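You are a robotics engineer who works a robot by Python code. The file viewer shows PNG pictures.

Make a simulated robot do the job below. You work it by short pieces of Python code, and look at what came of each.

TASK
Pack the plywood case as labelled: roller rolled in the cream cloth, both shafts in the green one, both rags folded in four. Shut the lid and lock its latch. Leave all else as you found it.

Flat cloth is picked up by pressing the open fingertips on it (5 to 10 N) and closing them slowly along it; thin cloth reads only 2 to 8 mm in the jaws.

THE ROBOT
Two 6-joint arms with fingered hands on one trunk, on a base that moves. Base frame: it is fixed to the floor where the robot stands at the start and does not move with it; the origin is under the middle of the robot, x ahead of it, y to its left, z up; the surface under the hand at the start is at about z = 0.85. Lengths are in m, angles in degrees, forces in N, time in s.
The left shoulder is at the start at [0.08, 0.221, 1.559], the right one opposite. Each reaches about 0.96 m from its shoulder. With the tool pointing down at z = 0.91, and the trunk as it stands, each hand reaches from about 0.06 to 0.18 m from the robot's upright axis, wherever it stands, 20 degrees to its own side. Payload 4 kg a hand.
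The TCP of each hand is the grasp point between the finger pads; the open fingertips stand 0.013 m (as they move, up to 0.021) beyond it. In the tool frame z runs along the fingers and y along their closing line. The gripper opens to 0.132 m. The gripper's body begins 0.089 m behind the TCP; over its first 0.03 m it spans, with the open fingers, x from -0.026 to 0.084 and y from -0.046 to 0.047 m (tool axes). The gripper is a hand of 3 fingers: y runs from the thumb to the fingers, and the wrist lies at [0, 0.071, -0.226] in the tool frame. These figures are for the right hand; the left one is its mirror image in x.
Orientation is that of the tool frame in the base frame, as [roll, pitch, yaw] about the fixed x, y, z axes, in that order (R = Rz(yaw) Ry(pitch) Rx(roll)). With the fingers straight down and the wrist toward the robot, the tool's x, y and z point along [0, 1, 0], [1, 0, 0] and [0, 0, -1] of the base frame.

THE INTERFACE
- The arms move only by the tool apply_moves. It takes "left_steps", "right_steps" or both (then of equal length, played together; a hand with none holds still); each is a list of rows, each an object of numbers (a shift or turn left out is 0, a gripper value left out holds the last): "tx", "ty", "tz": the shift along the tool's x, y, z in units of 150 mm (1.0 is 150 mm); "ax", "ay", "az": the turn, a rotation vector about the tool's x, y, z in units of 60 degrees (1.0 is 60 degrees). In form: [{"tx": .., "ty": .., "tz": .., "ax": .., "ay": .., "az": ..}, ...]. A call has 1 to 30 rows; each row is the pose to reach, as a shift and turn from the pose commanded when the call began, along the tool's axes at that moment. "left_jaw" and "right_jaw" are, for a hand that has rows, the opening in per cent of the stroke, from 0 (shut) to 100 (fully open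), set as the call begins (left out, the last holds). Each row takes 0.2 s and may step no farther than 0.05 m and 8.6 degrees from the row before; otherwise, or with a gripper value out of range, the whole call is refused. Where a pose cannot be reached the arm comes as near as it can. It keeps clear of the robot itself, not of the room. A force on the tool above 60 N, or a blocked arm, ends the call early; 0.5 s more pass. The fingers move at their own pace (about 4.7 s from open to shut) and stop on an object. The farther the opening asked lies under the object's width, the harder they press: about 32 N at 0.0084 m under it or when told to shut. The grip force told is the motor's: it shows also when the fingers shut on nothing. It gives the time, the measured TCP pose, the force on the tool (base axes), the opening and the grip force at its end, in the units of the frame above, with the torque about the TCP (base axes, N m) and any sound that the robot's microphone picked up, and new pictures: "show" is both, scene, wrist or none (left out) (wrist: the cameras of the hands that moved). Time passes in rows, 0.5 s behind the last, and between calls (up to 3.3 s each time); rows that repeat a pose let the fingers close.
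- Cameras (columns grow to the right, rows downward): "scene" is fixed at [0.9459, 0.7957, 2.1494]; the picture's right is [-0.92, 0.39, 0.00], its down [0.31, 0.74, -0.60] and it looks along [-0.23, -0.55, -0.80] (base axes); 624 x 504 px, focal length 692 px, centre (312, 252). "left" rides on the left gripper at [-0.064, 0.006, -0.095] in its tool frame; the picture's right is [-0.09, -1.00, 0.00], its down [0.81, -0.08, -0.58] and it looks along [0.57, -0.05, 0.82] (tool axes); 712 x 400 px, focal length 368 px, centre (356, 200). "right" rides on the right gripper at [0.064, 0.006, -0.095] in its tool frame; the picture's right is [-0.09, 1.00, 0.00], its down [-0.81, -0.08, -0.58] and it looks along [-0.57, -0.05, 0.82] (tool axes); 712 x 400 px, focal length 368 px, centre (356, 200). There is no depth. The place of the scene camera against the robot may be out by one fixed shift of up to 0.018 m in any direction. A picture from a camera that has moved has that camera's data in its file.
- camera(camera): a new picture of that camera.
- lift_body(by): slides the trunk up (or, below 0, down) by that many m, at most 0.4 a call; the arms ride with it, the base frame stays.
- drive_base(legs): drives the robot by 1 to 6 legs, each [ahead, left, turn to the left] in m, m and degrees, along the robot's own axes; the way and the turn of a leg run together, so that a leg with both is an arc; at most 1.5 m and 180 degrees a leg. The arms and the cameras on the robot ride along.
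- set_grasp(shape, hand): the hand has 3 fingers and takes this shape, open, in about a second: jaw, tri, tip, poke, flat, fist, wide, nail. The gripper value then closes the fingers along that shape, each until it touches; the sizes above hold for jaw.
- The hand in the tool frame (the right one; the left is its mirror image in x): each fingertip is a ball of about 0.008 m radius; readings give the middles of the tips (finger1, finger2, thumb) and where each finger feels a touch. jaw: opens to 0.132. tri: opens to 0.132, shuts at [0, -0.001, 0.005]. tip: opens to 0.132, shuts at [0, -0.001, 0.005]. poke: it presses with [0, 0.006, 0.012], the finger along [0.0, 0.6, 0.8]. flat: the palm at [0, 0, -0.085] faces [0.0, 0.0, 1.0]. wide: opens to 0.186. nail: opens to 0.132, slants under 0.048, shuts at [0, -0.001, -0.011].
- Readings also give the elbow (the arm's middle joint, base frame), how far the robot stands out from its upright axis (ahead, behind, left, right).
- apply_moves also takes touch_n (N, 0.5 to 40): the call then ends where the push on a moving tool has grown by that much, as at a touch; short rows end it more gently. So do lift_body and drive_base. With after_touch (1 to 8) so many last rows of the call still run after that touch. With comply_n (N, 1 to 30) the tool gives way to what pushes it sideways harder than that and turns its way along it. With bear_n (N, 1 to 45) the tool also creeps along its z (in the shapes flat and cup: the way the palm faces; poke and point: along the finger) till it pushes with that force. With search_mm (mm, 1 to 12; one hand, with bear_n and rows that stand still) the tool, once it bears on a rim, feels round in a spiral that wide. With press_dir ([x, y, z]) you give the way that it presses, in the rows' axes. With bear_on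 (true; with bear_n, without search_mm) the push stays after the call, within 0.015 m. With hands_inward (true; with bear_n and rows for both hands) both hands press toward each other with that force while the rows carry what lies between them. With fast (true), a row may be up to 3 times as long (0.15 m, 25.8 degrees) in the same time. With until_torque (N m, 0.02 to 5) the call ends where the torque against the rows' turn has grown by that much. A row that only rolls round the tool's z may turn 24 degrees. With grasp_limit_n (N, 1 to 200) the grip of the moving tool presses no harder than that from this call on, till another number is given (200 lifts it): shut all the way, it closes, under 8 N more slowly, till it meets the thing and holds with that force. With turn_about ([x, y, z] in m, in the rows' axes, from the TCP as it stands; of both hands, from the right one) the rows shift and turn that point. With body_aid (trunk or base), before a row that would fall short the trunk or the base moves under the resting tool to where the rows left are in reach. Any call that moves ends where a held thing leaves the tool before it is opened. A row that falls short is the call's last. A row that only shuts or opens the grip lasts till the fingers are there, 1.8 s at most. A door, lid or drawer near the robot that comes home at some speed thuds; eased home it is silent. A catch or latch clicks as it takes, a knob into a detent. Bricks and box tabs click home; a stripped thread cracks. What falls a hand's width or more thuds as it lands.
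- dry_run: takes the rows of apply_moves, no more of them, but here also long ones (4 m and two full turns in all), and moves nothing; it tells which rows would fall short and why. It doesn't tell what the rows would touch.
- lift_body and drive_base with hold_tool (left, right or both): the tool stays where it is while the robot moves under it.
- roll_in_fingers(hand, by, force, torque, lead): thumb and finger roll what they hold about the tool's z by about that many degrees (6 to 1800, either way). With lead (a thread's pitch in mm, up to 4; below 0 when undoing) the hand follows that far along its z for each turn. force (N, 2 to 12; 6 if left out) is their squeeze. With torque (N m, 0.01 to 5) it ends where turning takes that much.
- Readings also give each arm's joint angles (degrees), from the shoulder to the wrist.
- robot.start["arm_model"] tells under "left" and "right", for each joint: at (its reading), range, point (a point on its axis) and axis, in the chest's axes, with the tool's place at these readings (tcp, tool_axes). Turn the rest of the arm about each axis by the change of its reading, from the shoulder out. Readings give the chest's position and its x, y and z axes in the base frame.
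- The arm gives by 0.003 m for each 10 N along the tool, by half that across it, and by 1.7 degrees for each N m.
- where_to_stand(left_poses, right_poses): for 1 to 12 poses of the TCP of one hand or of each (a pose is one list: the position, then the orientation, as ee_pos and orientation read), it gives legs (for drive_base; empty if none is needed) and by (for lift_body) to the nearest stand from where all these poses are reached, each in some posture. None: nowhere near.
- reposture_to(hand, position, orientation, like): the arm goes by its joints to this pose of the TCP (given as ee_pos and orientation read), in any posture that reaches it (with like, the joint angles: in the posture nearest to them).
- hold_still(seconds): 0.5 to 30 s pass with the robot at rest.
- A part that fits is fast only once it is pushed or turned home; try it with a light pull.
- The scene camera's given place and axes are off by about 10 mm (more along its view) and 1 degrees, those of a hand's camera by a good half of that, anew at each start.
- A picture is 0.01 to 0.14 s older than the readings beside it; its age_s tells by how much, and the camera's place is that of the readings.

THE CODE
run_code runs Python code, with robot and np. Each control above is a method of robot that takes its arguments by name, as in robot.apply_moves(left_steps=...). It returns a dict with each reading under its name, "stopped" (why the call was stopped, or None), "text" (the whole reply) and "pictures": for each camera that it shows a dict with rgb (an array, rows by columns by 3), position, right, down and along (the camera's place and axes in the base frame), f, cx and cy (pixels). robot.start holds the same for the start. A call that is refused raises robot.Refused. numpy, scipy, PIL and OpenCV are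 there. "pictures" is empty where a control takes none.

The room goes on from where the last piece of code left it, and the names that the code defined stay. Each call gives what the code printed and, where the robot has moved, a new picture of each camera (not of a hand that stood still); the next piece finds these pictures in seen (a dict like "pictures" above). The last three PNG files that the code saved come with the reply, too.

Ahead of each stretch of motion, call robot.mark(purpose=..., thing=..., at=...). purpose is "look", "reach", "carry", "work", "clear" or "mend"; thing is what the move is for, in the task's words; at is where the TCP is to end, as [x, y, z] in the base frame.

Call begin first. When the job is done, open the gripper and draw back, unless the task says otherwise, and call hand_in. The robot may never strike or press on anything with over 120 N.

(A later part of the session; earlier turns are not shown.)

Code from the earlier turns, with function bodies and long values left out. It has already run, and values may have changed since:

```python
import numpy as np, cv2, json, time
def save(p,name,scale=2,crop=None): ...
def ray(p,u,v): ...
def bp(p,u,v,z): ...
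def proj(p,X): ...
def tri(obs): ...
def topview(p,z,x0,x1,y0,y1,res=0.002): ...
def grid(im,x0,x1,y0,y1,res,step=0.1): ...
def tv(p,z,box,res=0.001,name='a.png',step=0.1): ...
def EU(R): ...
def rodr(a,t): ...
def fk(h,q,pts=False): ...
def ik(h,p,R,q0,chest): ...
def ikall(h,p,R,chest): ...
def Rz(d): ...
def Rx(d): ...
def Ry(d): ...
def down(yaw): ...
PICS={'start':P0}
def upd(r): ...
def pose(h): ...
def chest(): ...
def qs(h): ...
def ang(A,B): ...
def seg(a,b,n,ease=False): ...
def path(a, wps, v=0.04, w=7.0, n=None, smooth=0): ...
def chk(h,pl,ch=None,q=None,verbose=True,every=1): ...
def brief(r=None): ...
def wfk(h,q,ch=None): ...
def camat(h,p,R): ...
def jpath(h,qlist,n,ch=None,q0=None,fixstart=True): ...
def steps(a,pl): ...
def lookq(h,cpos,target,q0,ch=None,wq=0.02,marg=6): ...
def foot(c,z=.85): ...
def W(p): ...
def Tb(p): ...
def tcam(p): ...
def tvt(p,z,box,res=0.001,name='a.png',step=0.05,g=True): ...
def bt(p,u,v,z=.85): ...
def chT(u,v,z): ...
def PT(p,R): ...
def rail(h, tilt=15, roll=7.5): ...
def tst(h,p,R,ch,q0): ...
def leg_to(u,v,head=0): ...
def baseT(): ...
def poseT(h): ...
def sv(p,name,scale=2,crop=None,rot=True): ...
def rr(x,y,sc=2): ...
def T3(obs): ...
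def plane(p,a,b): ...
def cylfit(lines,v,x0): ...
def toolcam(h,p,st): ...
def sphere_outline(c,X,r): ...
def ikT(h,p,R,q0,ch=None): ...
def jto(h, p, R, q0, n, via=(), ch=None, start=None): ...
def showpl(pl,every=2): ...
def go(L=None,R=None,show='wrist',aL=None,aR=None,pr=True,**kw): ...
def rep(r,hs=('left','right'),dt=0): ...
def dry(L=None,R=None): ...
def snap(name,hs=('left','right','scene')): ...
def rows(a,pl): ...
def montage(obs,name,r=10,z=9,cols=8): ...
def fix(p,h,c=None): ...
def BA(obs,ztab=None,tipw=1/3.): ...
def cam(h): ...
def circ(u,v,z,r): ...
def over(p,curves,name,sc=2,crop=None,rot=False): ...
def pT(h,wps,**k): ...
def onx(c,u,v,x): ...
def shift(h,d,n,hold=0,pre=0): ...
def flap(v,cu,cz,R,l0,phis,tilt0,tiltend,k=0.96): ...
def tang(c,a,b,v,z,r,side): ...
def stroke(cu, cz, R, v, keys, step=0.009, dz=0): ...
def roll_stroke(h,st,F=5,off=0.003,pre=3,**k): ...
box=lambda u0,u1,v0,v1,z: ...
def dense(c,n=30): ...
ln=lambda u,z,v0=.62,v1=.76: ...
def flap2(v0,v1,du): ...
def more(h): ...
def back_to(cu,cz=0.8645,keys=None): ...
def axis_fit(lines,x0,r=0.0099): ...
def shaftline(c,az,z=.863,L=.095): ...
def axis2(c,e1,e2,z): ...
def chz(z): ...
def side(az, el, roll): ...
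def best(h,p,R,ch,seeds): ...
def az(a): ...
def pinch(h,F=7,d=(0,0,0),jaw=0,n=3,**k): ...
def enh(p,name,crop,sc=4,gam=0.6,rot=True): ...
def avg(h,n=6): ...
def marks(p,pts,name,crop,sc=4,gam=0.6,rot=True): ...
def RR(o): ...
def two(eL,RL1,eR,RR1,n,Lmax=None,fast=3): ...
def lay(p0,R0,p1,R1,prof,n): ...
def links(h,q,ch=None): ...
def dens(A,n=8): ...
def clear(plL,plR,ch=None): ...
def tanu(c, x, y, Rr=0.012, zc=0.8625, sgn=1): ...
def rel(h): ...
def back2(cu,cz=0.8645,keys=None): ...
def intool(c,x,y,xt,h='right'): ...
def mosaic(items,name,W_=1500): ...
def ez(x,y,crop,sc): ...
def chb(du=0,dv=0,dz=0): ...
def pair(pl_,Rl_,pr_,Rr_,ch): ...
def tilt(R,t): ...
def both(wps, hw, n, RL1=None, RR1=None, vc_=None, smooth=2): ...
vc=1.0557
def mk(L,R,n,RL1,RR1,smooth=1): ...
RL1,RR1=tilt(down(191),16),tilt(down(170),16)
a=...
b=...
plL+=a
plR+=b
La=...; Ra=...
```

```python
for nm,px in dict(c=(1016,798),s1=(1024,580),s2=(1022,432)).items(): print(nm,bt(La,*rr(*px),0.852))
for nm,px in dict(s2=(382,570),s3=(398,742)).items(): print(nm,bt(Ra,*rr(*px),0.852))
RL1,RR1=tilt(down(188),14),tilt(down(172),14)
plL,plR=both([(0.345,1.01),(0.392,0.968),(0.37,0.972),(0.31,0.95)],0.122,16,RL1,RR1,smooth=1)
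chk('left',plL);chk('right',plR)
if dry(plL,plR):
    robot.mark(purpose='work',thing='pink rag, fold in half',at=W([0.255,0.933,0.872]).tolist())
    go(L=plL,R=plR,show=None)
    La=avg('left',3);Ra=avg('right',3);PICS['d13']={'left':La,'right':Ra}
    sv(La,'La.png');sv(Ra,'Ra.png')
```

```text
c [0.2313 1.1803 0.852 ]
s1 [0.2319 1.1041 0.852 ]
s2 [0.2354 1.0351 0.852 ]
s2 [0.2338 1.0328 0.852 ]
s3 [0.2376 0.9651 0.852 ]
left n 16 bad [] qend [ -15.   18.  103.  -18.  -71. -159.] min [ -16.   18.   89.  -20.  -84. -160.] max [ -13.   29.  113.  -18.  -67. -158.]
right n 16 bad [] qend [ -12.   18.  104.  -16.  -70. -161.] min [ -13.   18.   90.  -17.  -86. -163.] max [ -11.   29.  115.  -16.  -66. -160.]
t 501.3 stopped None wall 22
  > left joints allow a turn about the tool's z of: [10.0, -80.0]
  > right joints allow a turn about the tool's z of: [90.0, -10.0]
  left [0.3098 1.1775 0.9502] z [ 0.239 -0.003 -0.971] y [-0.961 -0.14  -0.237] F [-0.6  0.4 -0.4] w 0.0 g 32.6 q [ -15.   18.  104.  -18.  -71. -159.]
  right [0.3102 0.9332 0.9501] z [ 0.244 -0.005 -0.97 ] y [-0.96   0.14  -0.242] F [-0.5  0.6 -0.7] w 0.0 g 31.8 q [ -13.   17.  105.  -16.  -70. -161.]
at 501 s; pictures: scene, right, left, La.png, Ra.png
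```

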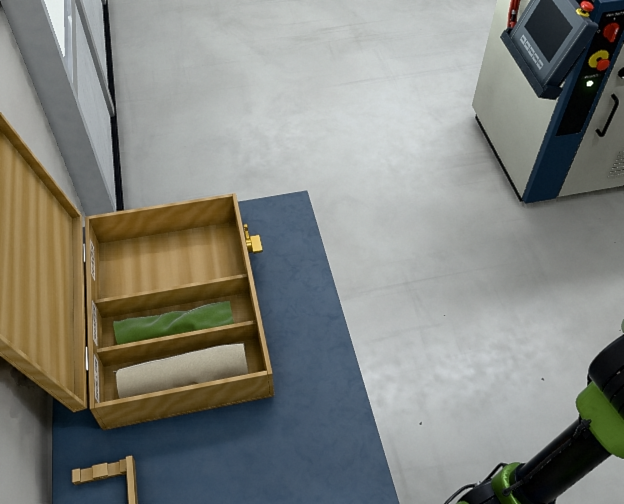

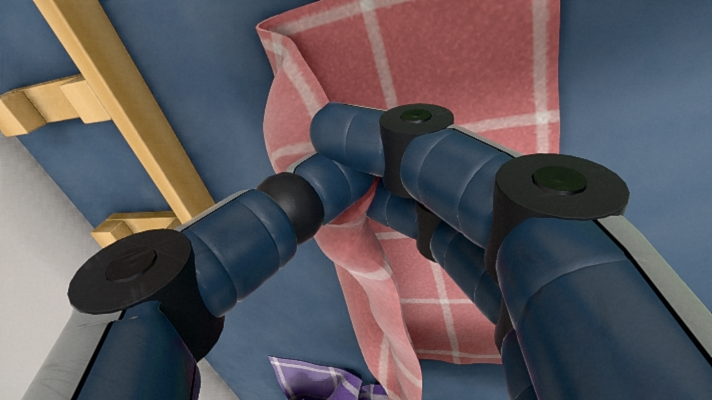

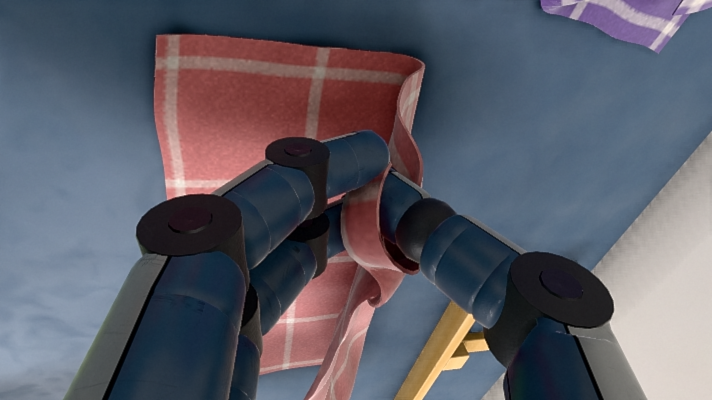

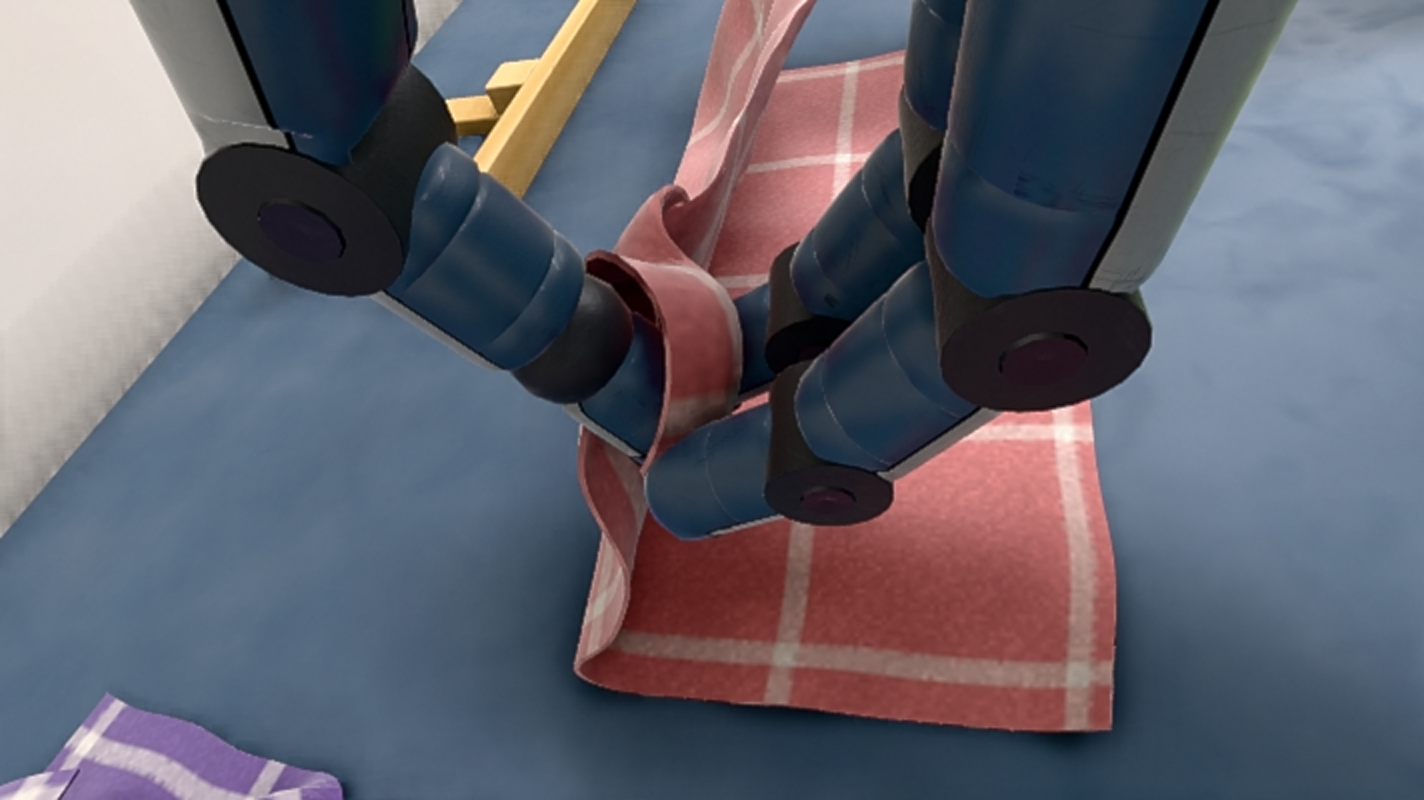

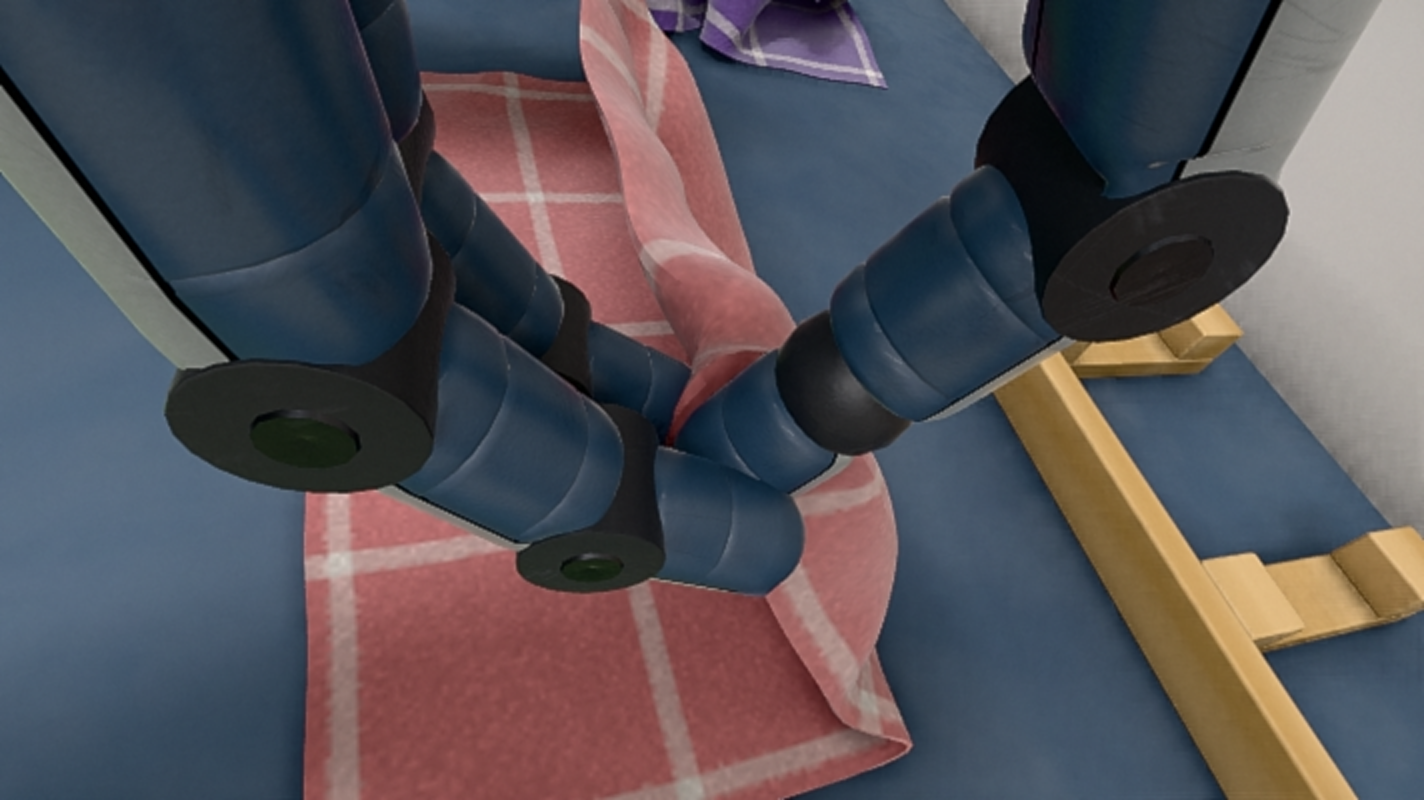

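```python
for nm,px in dict(c=(1112,730),s1=(1093,433),mE=(776,705),fold=(577,672),mR=(850,60),m3=(843,158)).items(): print('L',nm,bt(La,*rr(*px),0.852))
for nm,px in dict(s3=(305,568),e=(304,798),x=(686,792),fold=(912,745),mL=(510,72),r=(790,798)).items(): print('R',nm,bt(Ra,*rr(*px),0.852))
```

```text
L c [0.2371 1.188  0.852 ]
L s1 [0.2362 1.1099 0.852 ]
L mE [0.3101 1.1951 0.852 ]
L fold [0.3644 1.1958 0.852 ]
L mR [0.3282 0.898  0.852 ]
L m3 [0.3217 0.9759 0.852 ]
R s3 [0.2435 0.9703 0.852 ]
R e [0.2465 0.9203 0.852 ]
R x [0.323  0.9056 0.852 ]
R fold [0.3819 0.9043 0.852 ]
R mL [0.309  1.1977 0.852 ]
R r [0.3466 0.8995 0.852 ]
at 501 s; pictures: none, as the robot has not moved
```

```python
plL=pT('left',[((0.272,1.174,0.922),tilt(down(187),14)),((0.250,1.171,0.884),tilt(down(186),14))],n=8,smooth=1)
plR=pT('right',[((0.282,0.929,0.922),tilt(down(173),14)),((0.263,0.926,0.884),tilt(down(174),14))],n=8,smooth=1)
go(L=plL,R=plR,show=None)
La=avg('left',3);Ra=avg('right',3);PICS['d14']={'left':La,'right':Ra}
sv(La,'La.png');sv(Ra,'Ra.png')
```

```text
t 503.4 stopped None wall 15
  > left joints allow a turn about the tool's z of: [10.0, -90.0]
  > right joints allow a turn about the tool's z of: [90.0, 0.0]
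  left [0.2495 1.1717 0.8838] z [ 0.243  0.    -0.97 ] y [-0.965 -0.102 -0.242] F [-0.6 -0.1 -0.1] w 0.0 g 31.9 q [ -18.    6.  108.  -20.  -64. -156.]
  right [0.2629 0.9261 0.8841] z [ 0.242  0.006 -0.97 ] y [-0.965  0.104 -0.24 ] F [-0.5  0.6 -0.8] w 0.0 g 32.3 q [ -12.    7.  108.  -15.  -62. -160.]
at 503 s; pictures: scene, right, left, La.png, Ra.png
```

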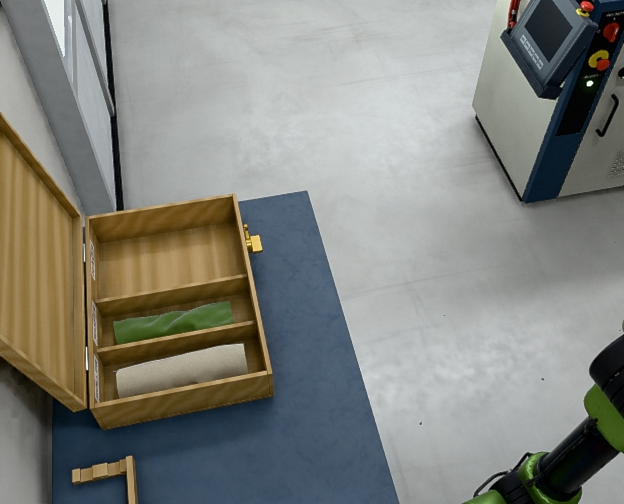

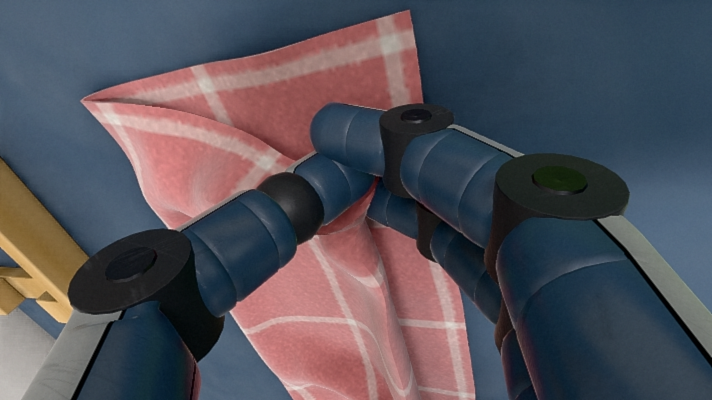

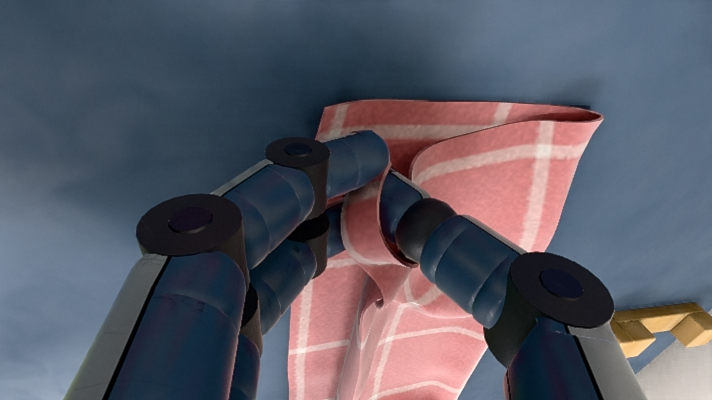

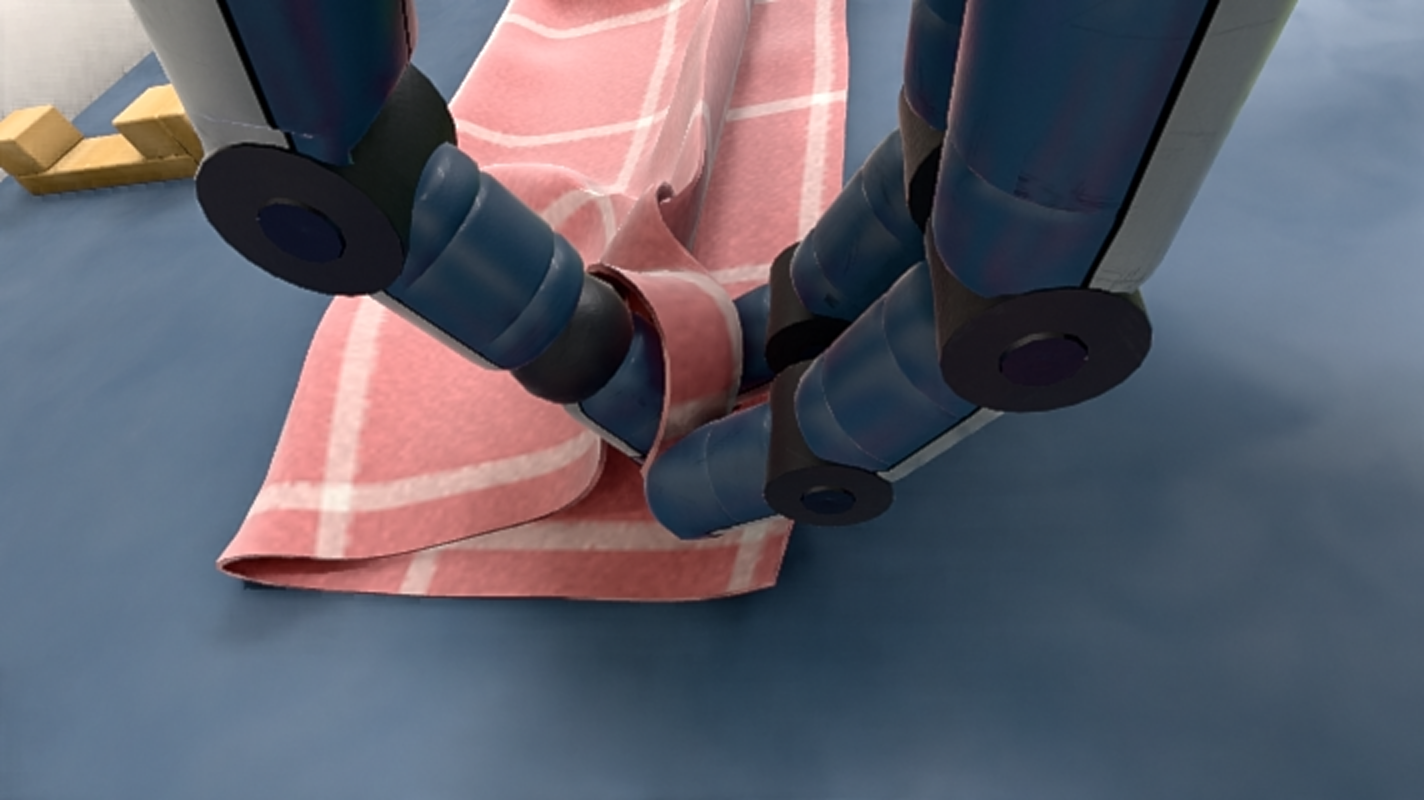

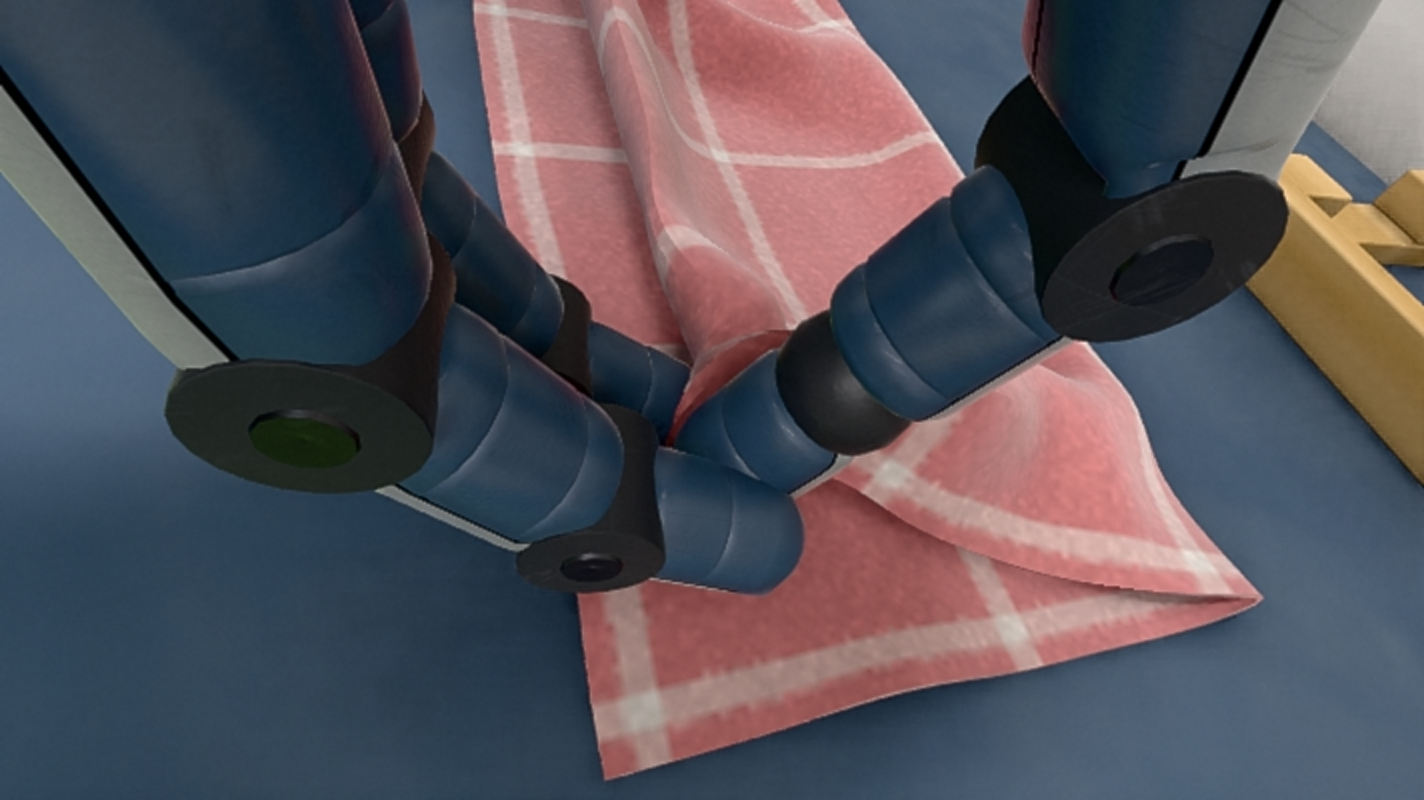

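```python
for nm,px,z in [('apex',(218,566),0.858),('mid top',(330,557),0.86),('bot s1',(413,596),0.852),('bot c',(776,586),0.852),('top s1 x',(648,122),0.857),('top s1 y',(670,8),0.857),('apex2',(455,100),0.858),('bot e',(845,97),0.852),('ridge',(705,105),0.885)]:
    print('L',nm,bt(La,*rr(*px),z))
for nm,px,z in [('apex',(1262,600),0.856),('mid top',(1212,590),0.858),('bot s1',(1030,668),0.852),('bot c',(605,779),0.852),('top s1',(888,480),0.865),('top s1 x',(720,157),0.857),('apex2',(935,135),0.858),('bot e',(495,150),0.852),('ridge',(675,235),0.885)]:
    print('R',nm,bt(Ra,*rr(*px),z))
```

```text
L apex [0.3549 1.1961 0.858 ]
L mid top [0.326  1.1927 0.86  ]
L bot s1 [0.3101 1.1959 0.852 ]
L bot c [0.2392 1.1875 0.852 ]
L top s1 x [0.2968 1.0495 0.857 ]
L top s1 y [0.3066 0.9791 0.857 ]
L apex2 [0.3761 1.0232 0.858 ]
L bot e [0.2402 1.0405 0.852 ]
L ridge [0.263  1.0916 0.885 ]
R apex [0.3809 0.9033 0.856 ]
R mid top [0.3674 0.906  0.858 ]
R bot s1 [0.324  0.8986 0.852 ]
R bot c [0.2484 0.8932 0.852 ]
R top s1 [0.3016 0.9304 0.865 ]
R top s1 x [0.2958 1.0354 0.857 ]
R apex2 [0.3714 1.0564 0.858 ]
R bot e [0.2389 1.0369 0.852 ]
R ridge [0.2653 0.9692 0.885 ]
at 503 s; pictures: none, as the robot has not moved
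```

```python
D=lambda y,t: tilt(down(y),t)
plL=pT('left',[((0.295,1.173,0.940),D(190,12)),((0.36,1.175,0.955),D(196,10)),((0.402,1.175,0.936),D(200,8)),((0.36,1.174,0.942),D(205,4)),((0.315,1.173,0.920),D(208,0)),((0.288,1.172,0.884),D(210,0))],n=22,smooth=1)
plR=pT('right',[((0.302,0.928,0.946),D(170,12)),((0.365,0.930,0.962),D(164,10)),((0.407,0.930,0.945),D(160,8)),((0.363,0.929,0.950),D(155,4)),((0.317,0.927,0.925),D(152,0)),((0.288,0.926,0.884),D(150,0))],n=22,smooth=1)
chk('left',plL);chk('right',plR);print(clear(plL,plR))
print(np.round([np.linalg.norm(x[0]-y[0]) for x,y in zip(plL,plR)],3))
if dry(plL,plR):
    robot.mark(purpose='work',thing='pink rag, even up the fold',at=W([0.288,0.926,0.872]).tolist())
    go(L=plL,R=plR,show=None)
    La=avg('left',3);Ra=avg('right',3);PICS['d15']={'left':La,'right':Ra}
    sv(La,'La.png');sv(Ra,'Ra.png')
```

```text
left n 22 bad [] qend [ -17.   23.   89.  -28.  -83. -137.] min [ -17.    9.   77.  -28.  -84. -156.] max [ -14.   35.  107.  -20.  -66. -137.]
right n 22 bad [] qend [ -13.   22.   91.  -26.  -82. -140.] min [ -13.    9.   78.  -26.  -84. -160.] max [ -11.   35.  106.  -15.  -64. -140.]
[0.23 0.23 0.23 0.22 0.22 0.22 0.21 0.21 0.21 0.2  0.2  0.2  0.19 0.19 0.19 0.18 0.18 0.18 0.18 0.18 0.18 0.18]
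[0.246 0.246 0.245 0.245 0.245 0.245 0.245 0.245 0.245 0.245 0.245 0.245 0.245 0.245 0.245 0.245 0.246 0.246 0.246 0.246 0.246 0.246]
t 508.3 stopped None wall 34
  > left joints allow a turn about the tool's z of: [30.0, -60.0]
  > right joints allow a turn about the tool's z of: [60.0, -30.0]
  left [0.2883 1.1711 0.8839] z [-0. -0. -1.] y [-0.869 -0.494  0.   ] F [-1.  -4.2 -0.1] w 0.0 g 32.3 q [ -17.   22.   90.  -28.  -83. -137.]
  right [0.2884 0.9272 0.8836] z [-0.    -0.008 -1.   ] y [-0.867  0.498 -0.003] F [0.1 3.5 0.1] w 0.0 g 31.7 q [ -14.   21.   92.  -27.  -82. -140.]
at 508 s; pictures: scene, right, left, La.png, Ra.png
```

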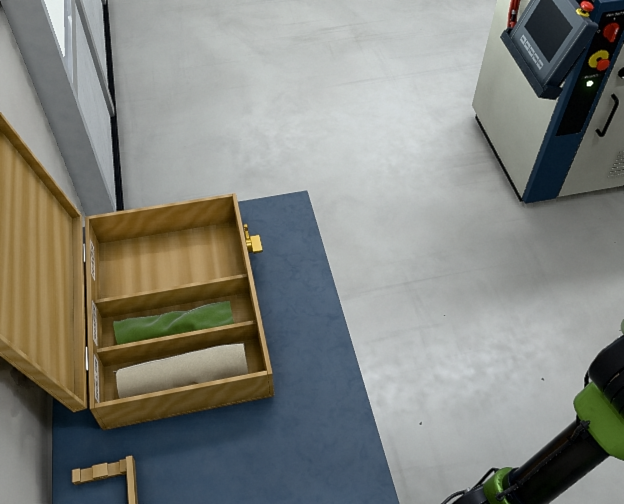

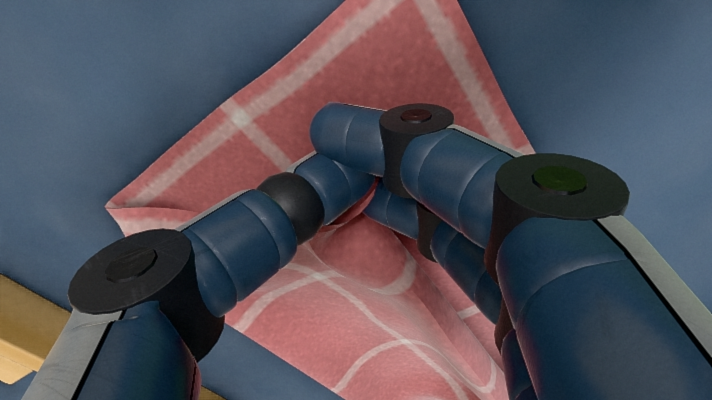

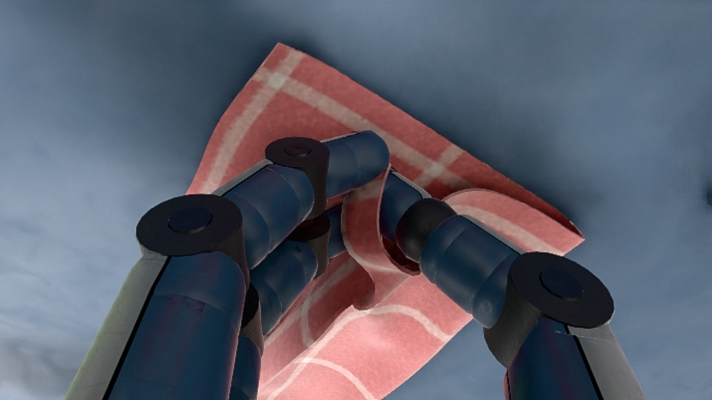

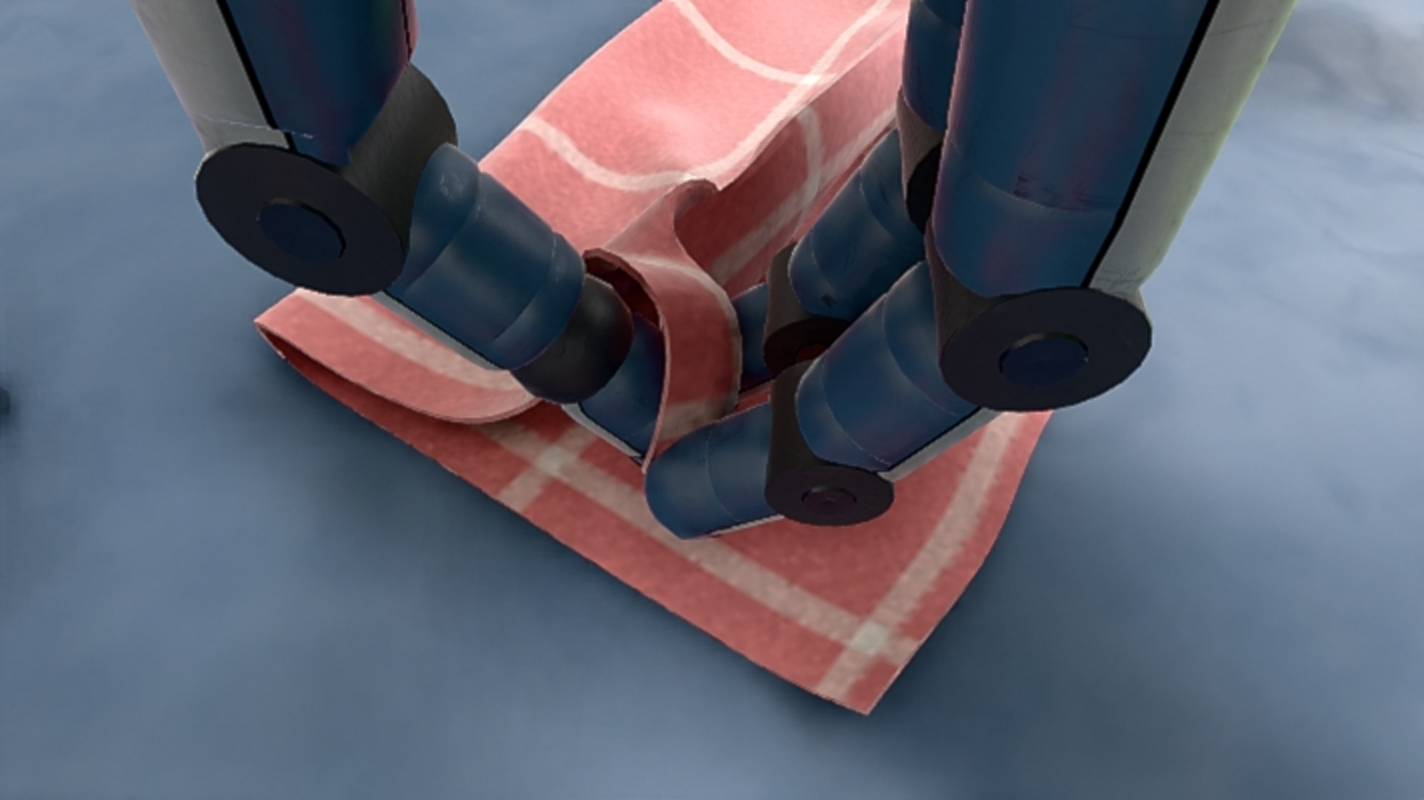

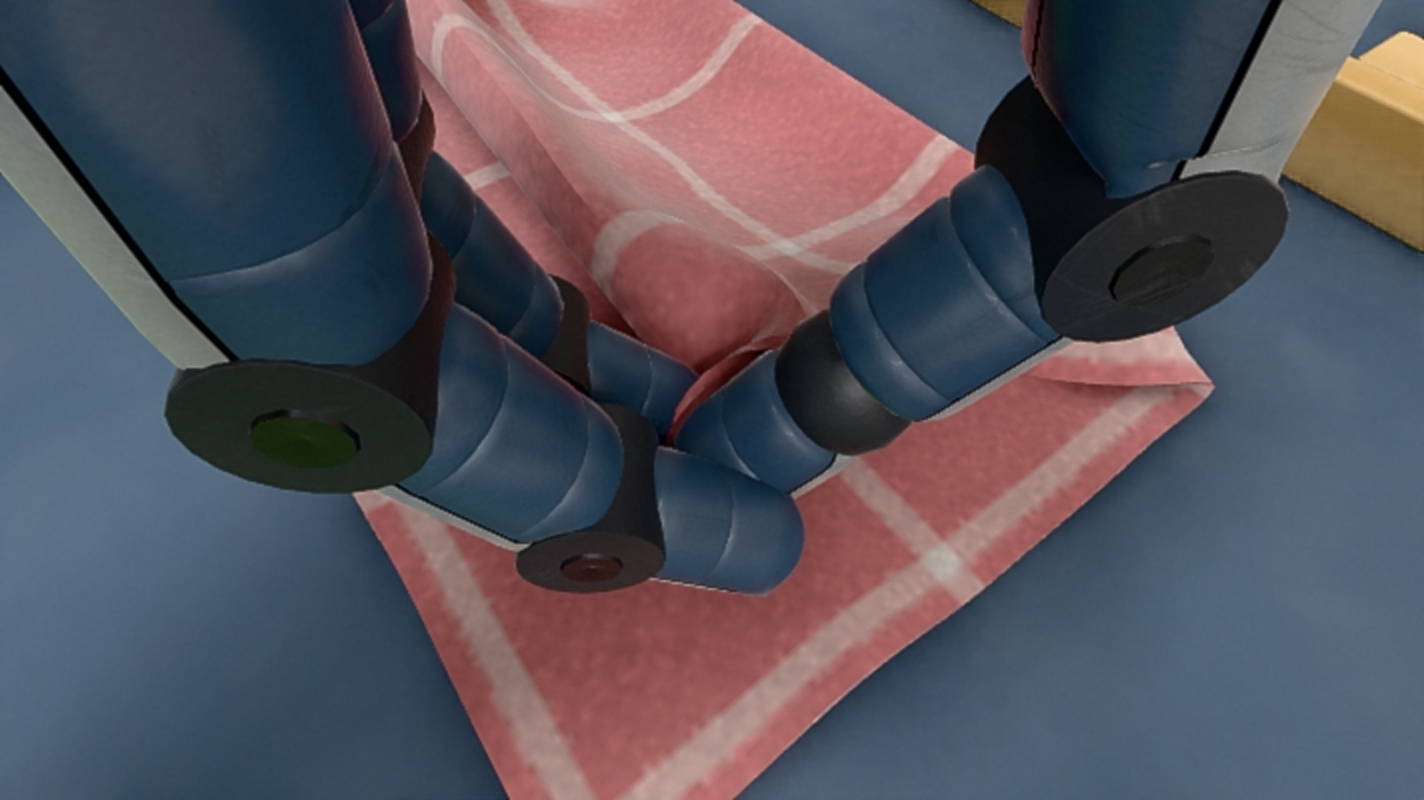

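```python
for nm,px,z in [('apex',(255,321),0.86),('bot s1',(510,507),0.852),('bot c',(868,714),0.852),('top s1 x',(815,80),0.857),('top s1 y',(690,180),0.86),('apex2',(525,123),0.86),('flap',(790,240),0.858)]:
    print('L',nm,bt(La,*rr(*px),z))
for nm,px,z in [('apex',(1214,386),0.856),('bot s1',(970,595),0.852),('top s1',(778,248),0.857),('top s1 x',(612,118),0.857),('apex2',(755,15),0.858),('apex3',(950,143),0.858),('flap',(600,285),0.858),('flap2',(440,80),0.858)]:
    print('R',nm,bt(Ra,*rr(*px),z))
```

```text
L apex [0.3863 1.1929 0.86  ]
L bot s1 [0.3157 1.1923 0.852 ]
L bot c [0.2431 1.1867 0.852 ]
L top s1 x [0.3363 1.0439 0.857 ]
L top s1 y [0.3375 1.1035 0.86  ]
L apex2 [0.3874 1.1091 0.86  ]
L flap [0.3071 1.106  0.858 ]
R apex [0.3866 0.8958 0.856 ]
R bot s1 [0.3186 0.8947 0.852 ]
R top s1 [0.3405 0.9736 0.857 ]
R top s1 x [0.3354 1.0354 0.857 ]
R apex2 [0.3958 1.0537 0.858 ]
R apex3 [0.3982 0.9774 0.858 ]
R flap [0.3023 0.9855 0.858 ]
R flap2 [0.306  1.0746 0.858 ]
at 508 s; pictures: none, as the robot has not moved
```

```python
plL=pT('left',[((0.284,1.169,0.903),D(207,0)),((0.277,1.168,0.901),D(206,0)),((0.281,1.167,0.876),D(206,0))],n=8,smooth=1)
plR=pT('right',[((0.284,0.927,0.903),D(153,0)),((0.277,0.927,0.901),D(154,0)),((0.281,0.927,0.876),D(154,0))],n=8,smooth=1)
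go(L=plL,R=plR,show=None)
La=avg('left',3);Ra=avg('right',3);PICS['d16']={'left':La,'right':Ra}
sv(La,'La.png');sv(Ra,'Ra.png')
```

```text
t 510.4 stopped None wall 15
  > left joints allow a turn about the tool's z of: [30.0, -60.0]
  > right joints allow a turn about the tool's z of: [70.0, -20.0]
  left [0.2812 1.168  0.8759] z [-0.002 -0.001 -1.   ] y [-0.896 -0.443  0.002] F [-0.2 -1.  -0.1] w 0.0 g 32.0 q [ -17.   20.   91.  -27.  -82. -139.]
  right [0.281  0.9262 0.8761] z [-0.002  0.003 -1.   ] y [-0.898  0.44   0.003] F [-0.   0.8  0.4] w 0.0 g 32.4 q [ -13.   19.   94.  -24.  -81. -144.]
at 510 s; pictures: scene, right, left, La.png, Ra.png
```

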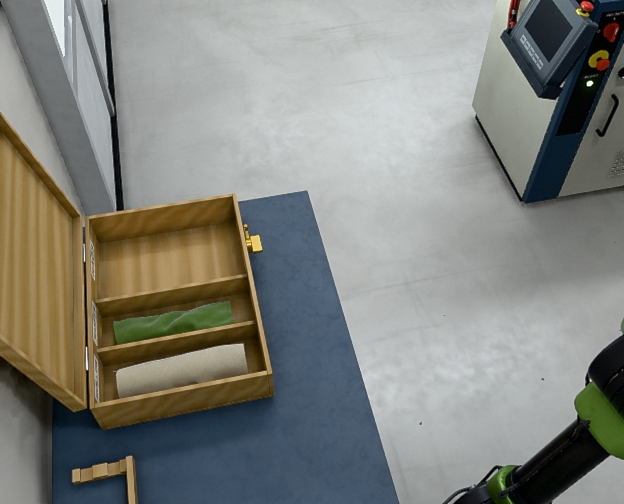

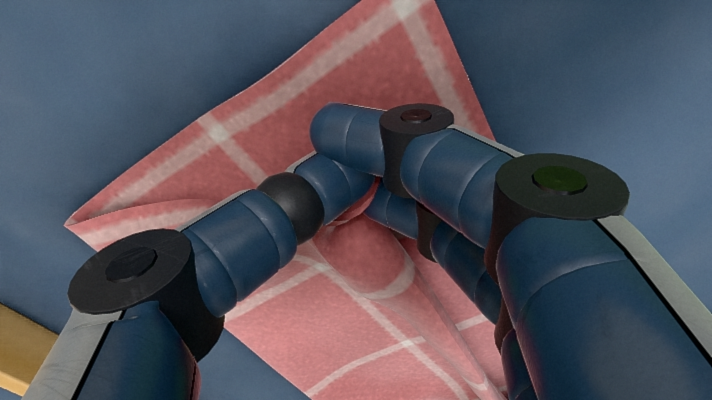

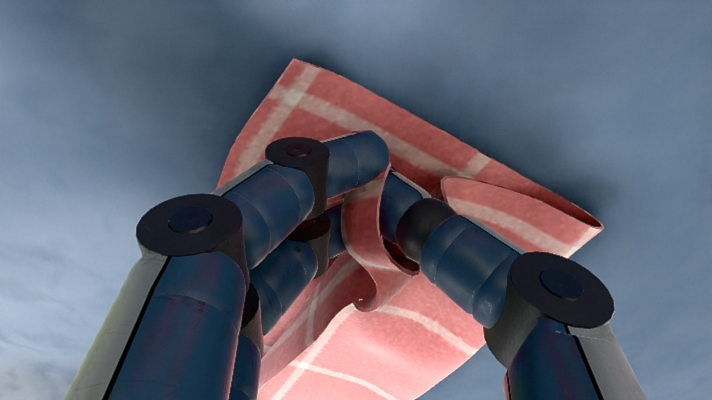

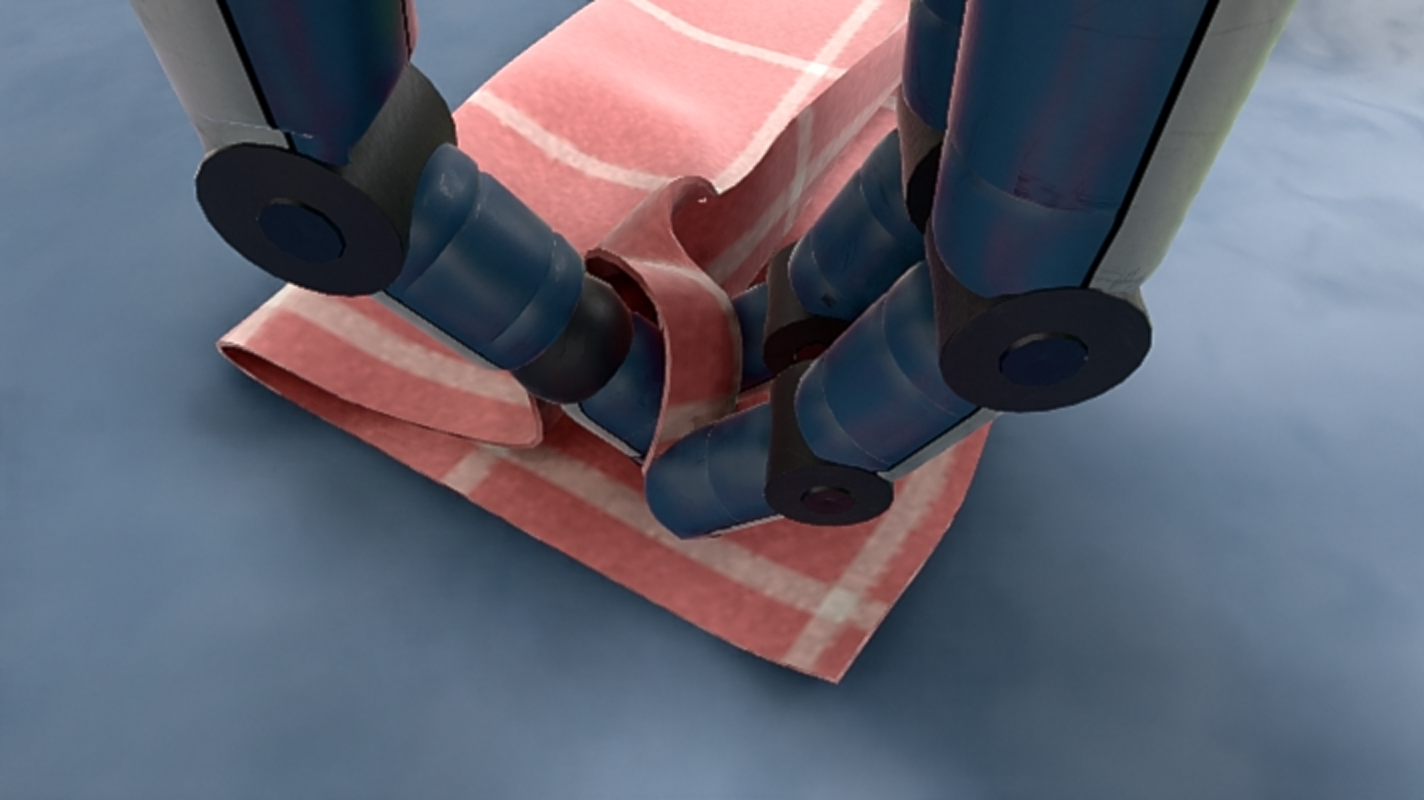

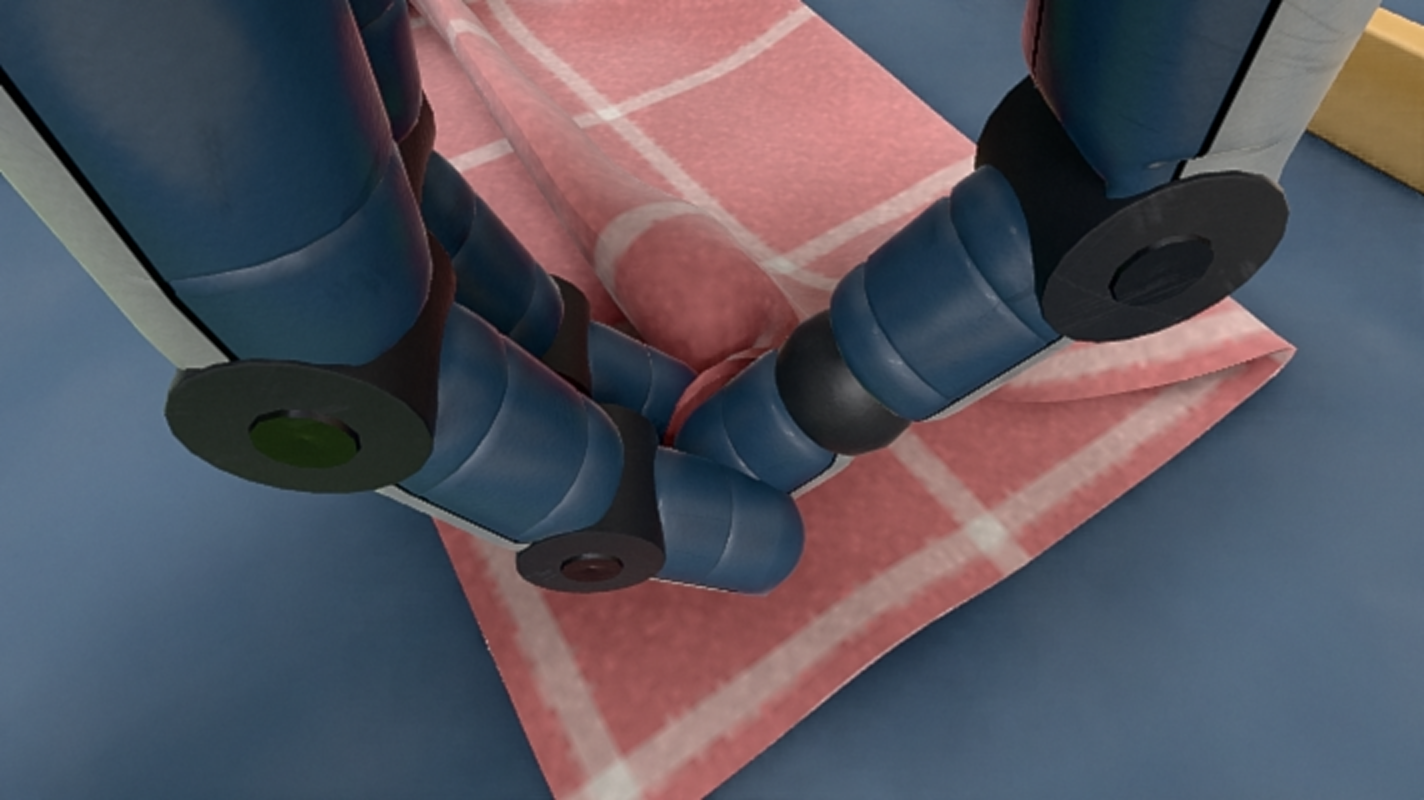

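```python
robot.mark(purpose='clear',thing='pink rag, folded in half',at=W([0.235,0.895,0.96]).tolist())
plL=pT('left',[((0.277,1.168,0.876),D(206,0))],n=3)
plR=pT('right',[((0.277,0.926,0.876),D(154,0))],n=3)
plL+=path(plL[-1],[PT((0.243,1.180,0.878),D(206,0)),PT((0.228,1.195,0.90),D(206,0)),PT((0.235,1.215,0.975),D(206,0))],n=11,smooth=1)
plR+=path(plR[-1],[PT((0.243,0.912,0.878),D(154,0)),PT((0.228,0.897,0.90),D(154,0)),PT((0.235,0.885,0.975),D(154,0))],n=11,smooth=1)
chk('left',plL);chk('right',plR)
go(L=plL,R=plR,left_jaw=35,right_jaw=35,show=None)
La=avg('left',3);Ra=avg('right',3);PICS['d17']={'left':La,'right':Ra}
sv(La,'La.png');sv(Ra,'Ra.png')
```

```text
left n 14 bad [] qend [ -13.   19.  111.  -24.  -97. -151.] min [ -17.   14.   90.  -27.  -97. -151.] max [ -13.   21.  111.  -24.  -81. -139.]
right n 14 bad [] qend [  -9.   19.  112.  -22.  -96. -154.] min [ -13.   13.   93.  -24.  -96. -154.] max [  -9.   20.  112.  -22.  -80. -144.]
t 514.4 stopped None wall 14
  > left joints allow a turn about the tool's z of: [20.0, -40.0]
  > right joints allow a turn about the tool's z of: [40.0, -20.0]
  left [0.2342 1.2152 0.975 ] z [ 0.001  0.006 -1.   ] y [-0.9   -0.437 -0.003] F [-0.3 -0.5 -0.1] w 0.0477 g 0.1 q [ -14.   19.  112.  -25.  -97. -151.]
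  right [0.2349 0.8857 0.9745] z [ 0.005  0.002 -1.   ] y [-0.898  0.44  -0.003] F [-0.3 -0.7 -0.3] w 0.0462 g 0.1 q [ -10.   18.  113.  -22.  -96. -154.]
at 514 s; pictures: scene, right, left, La.png, Ra.png
```

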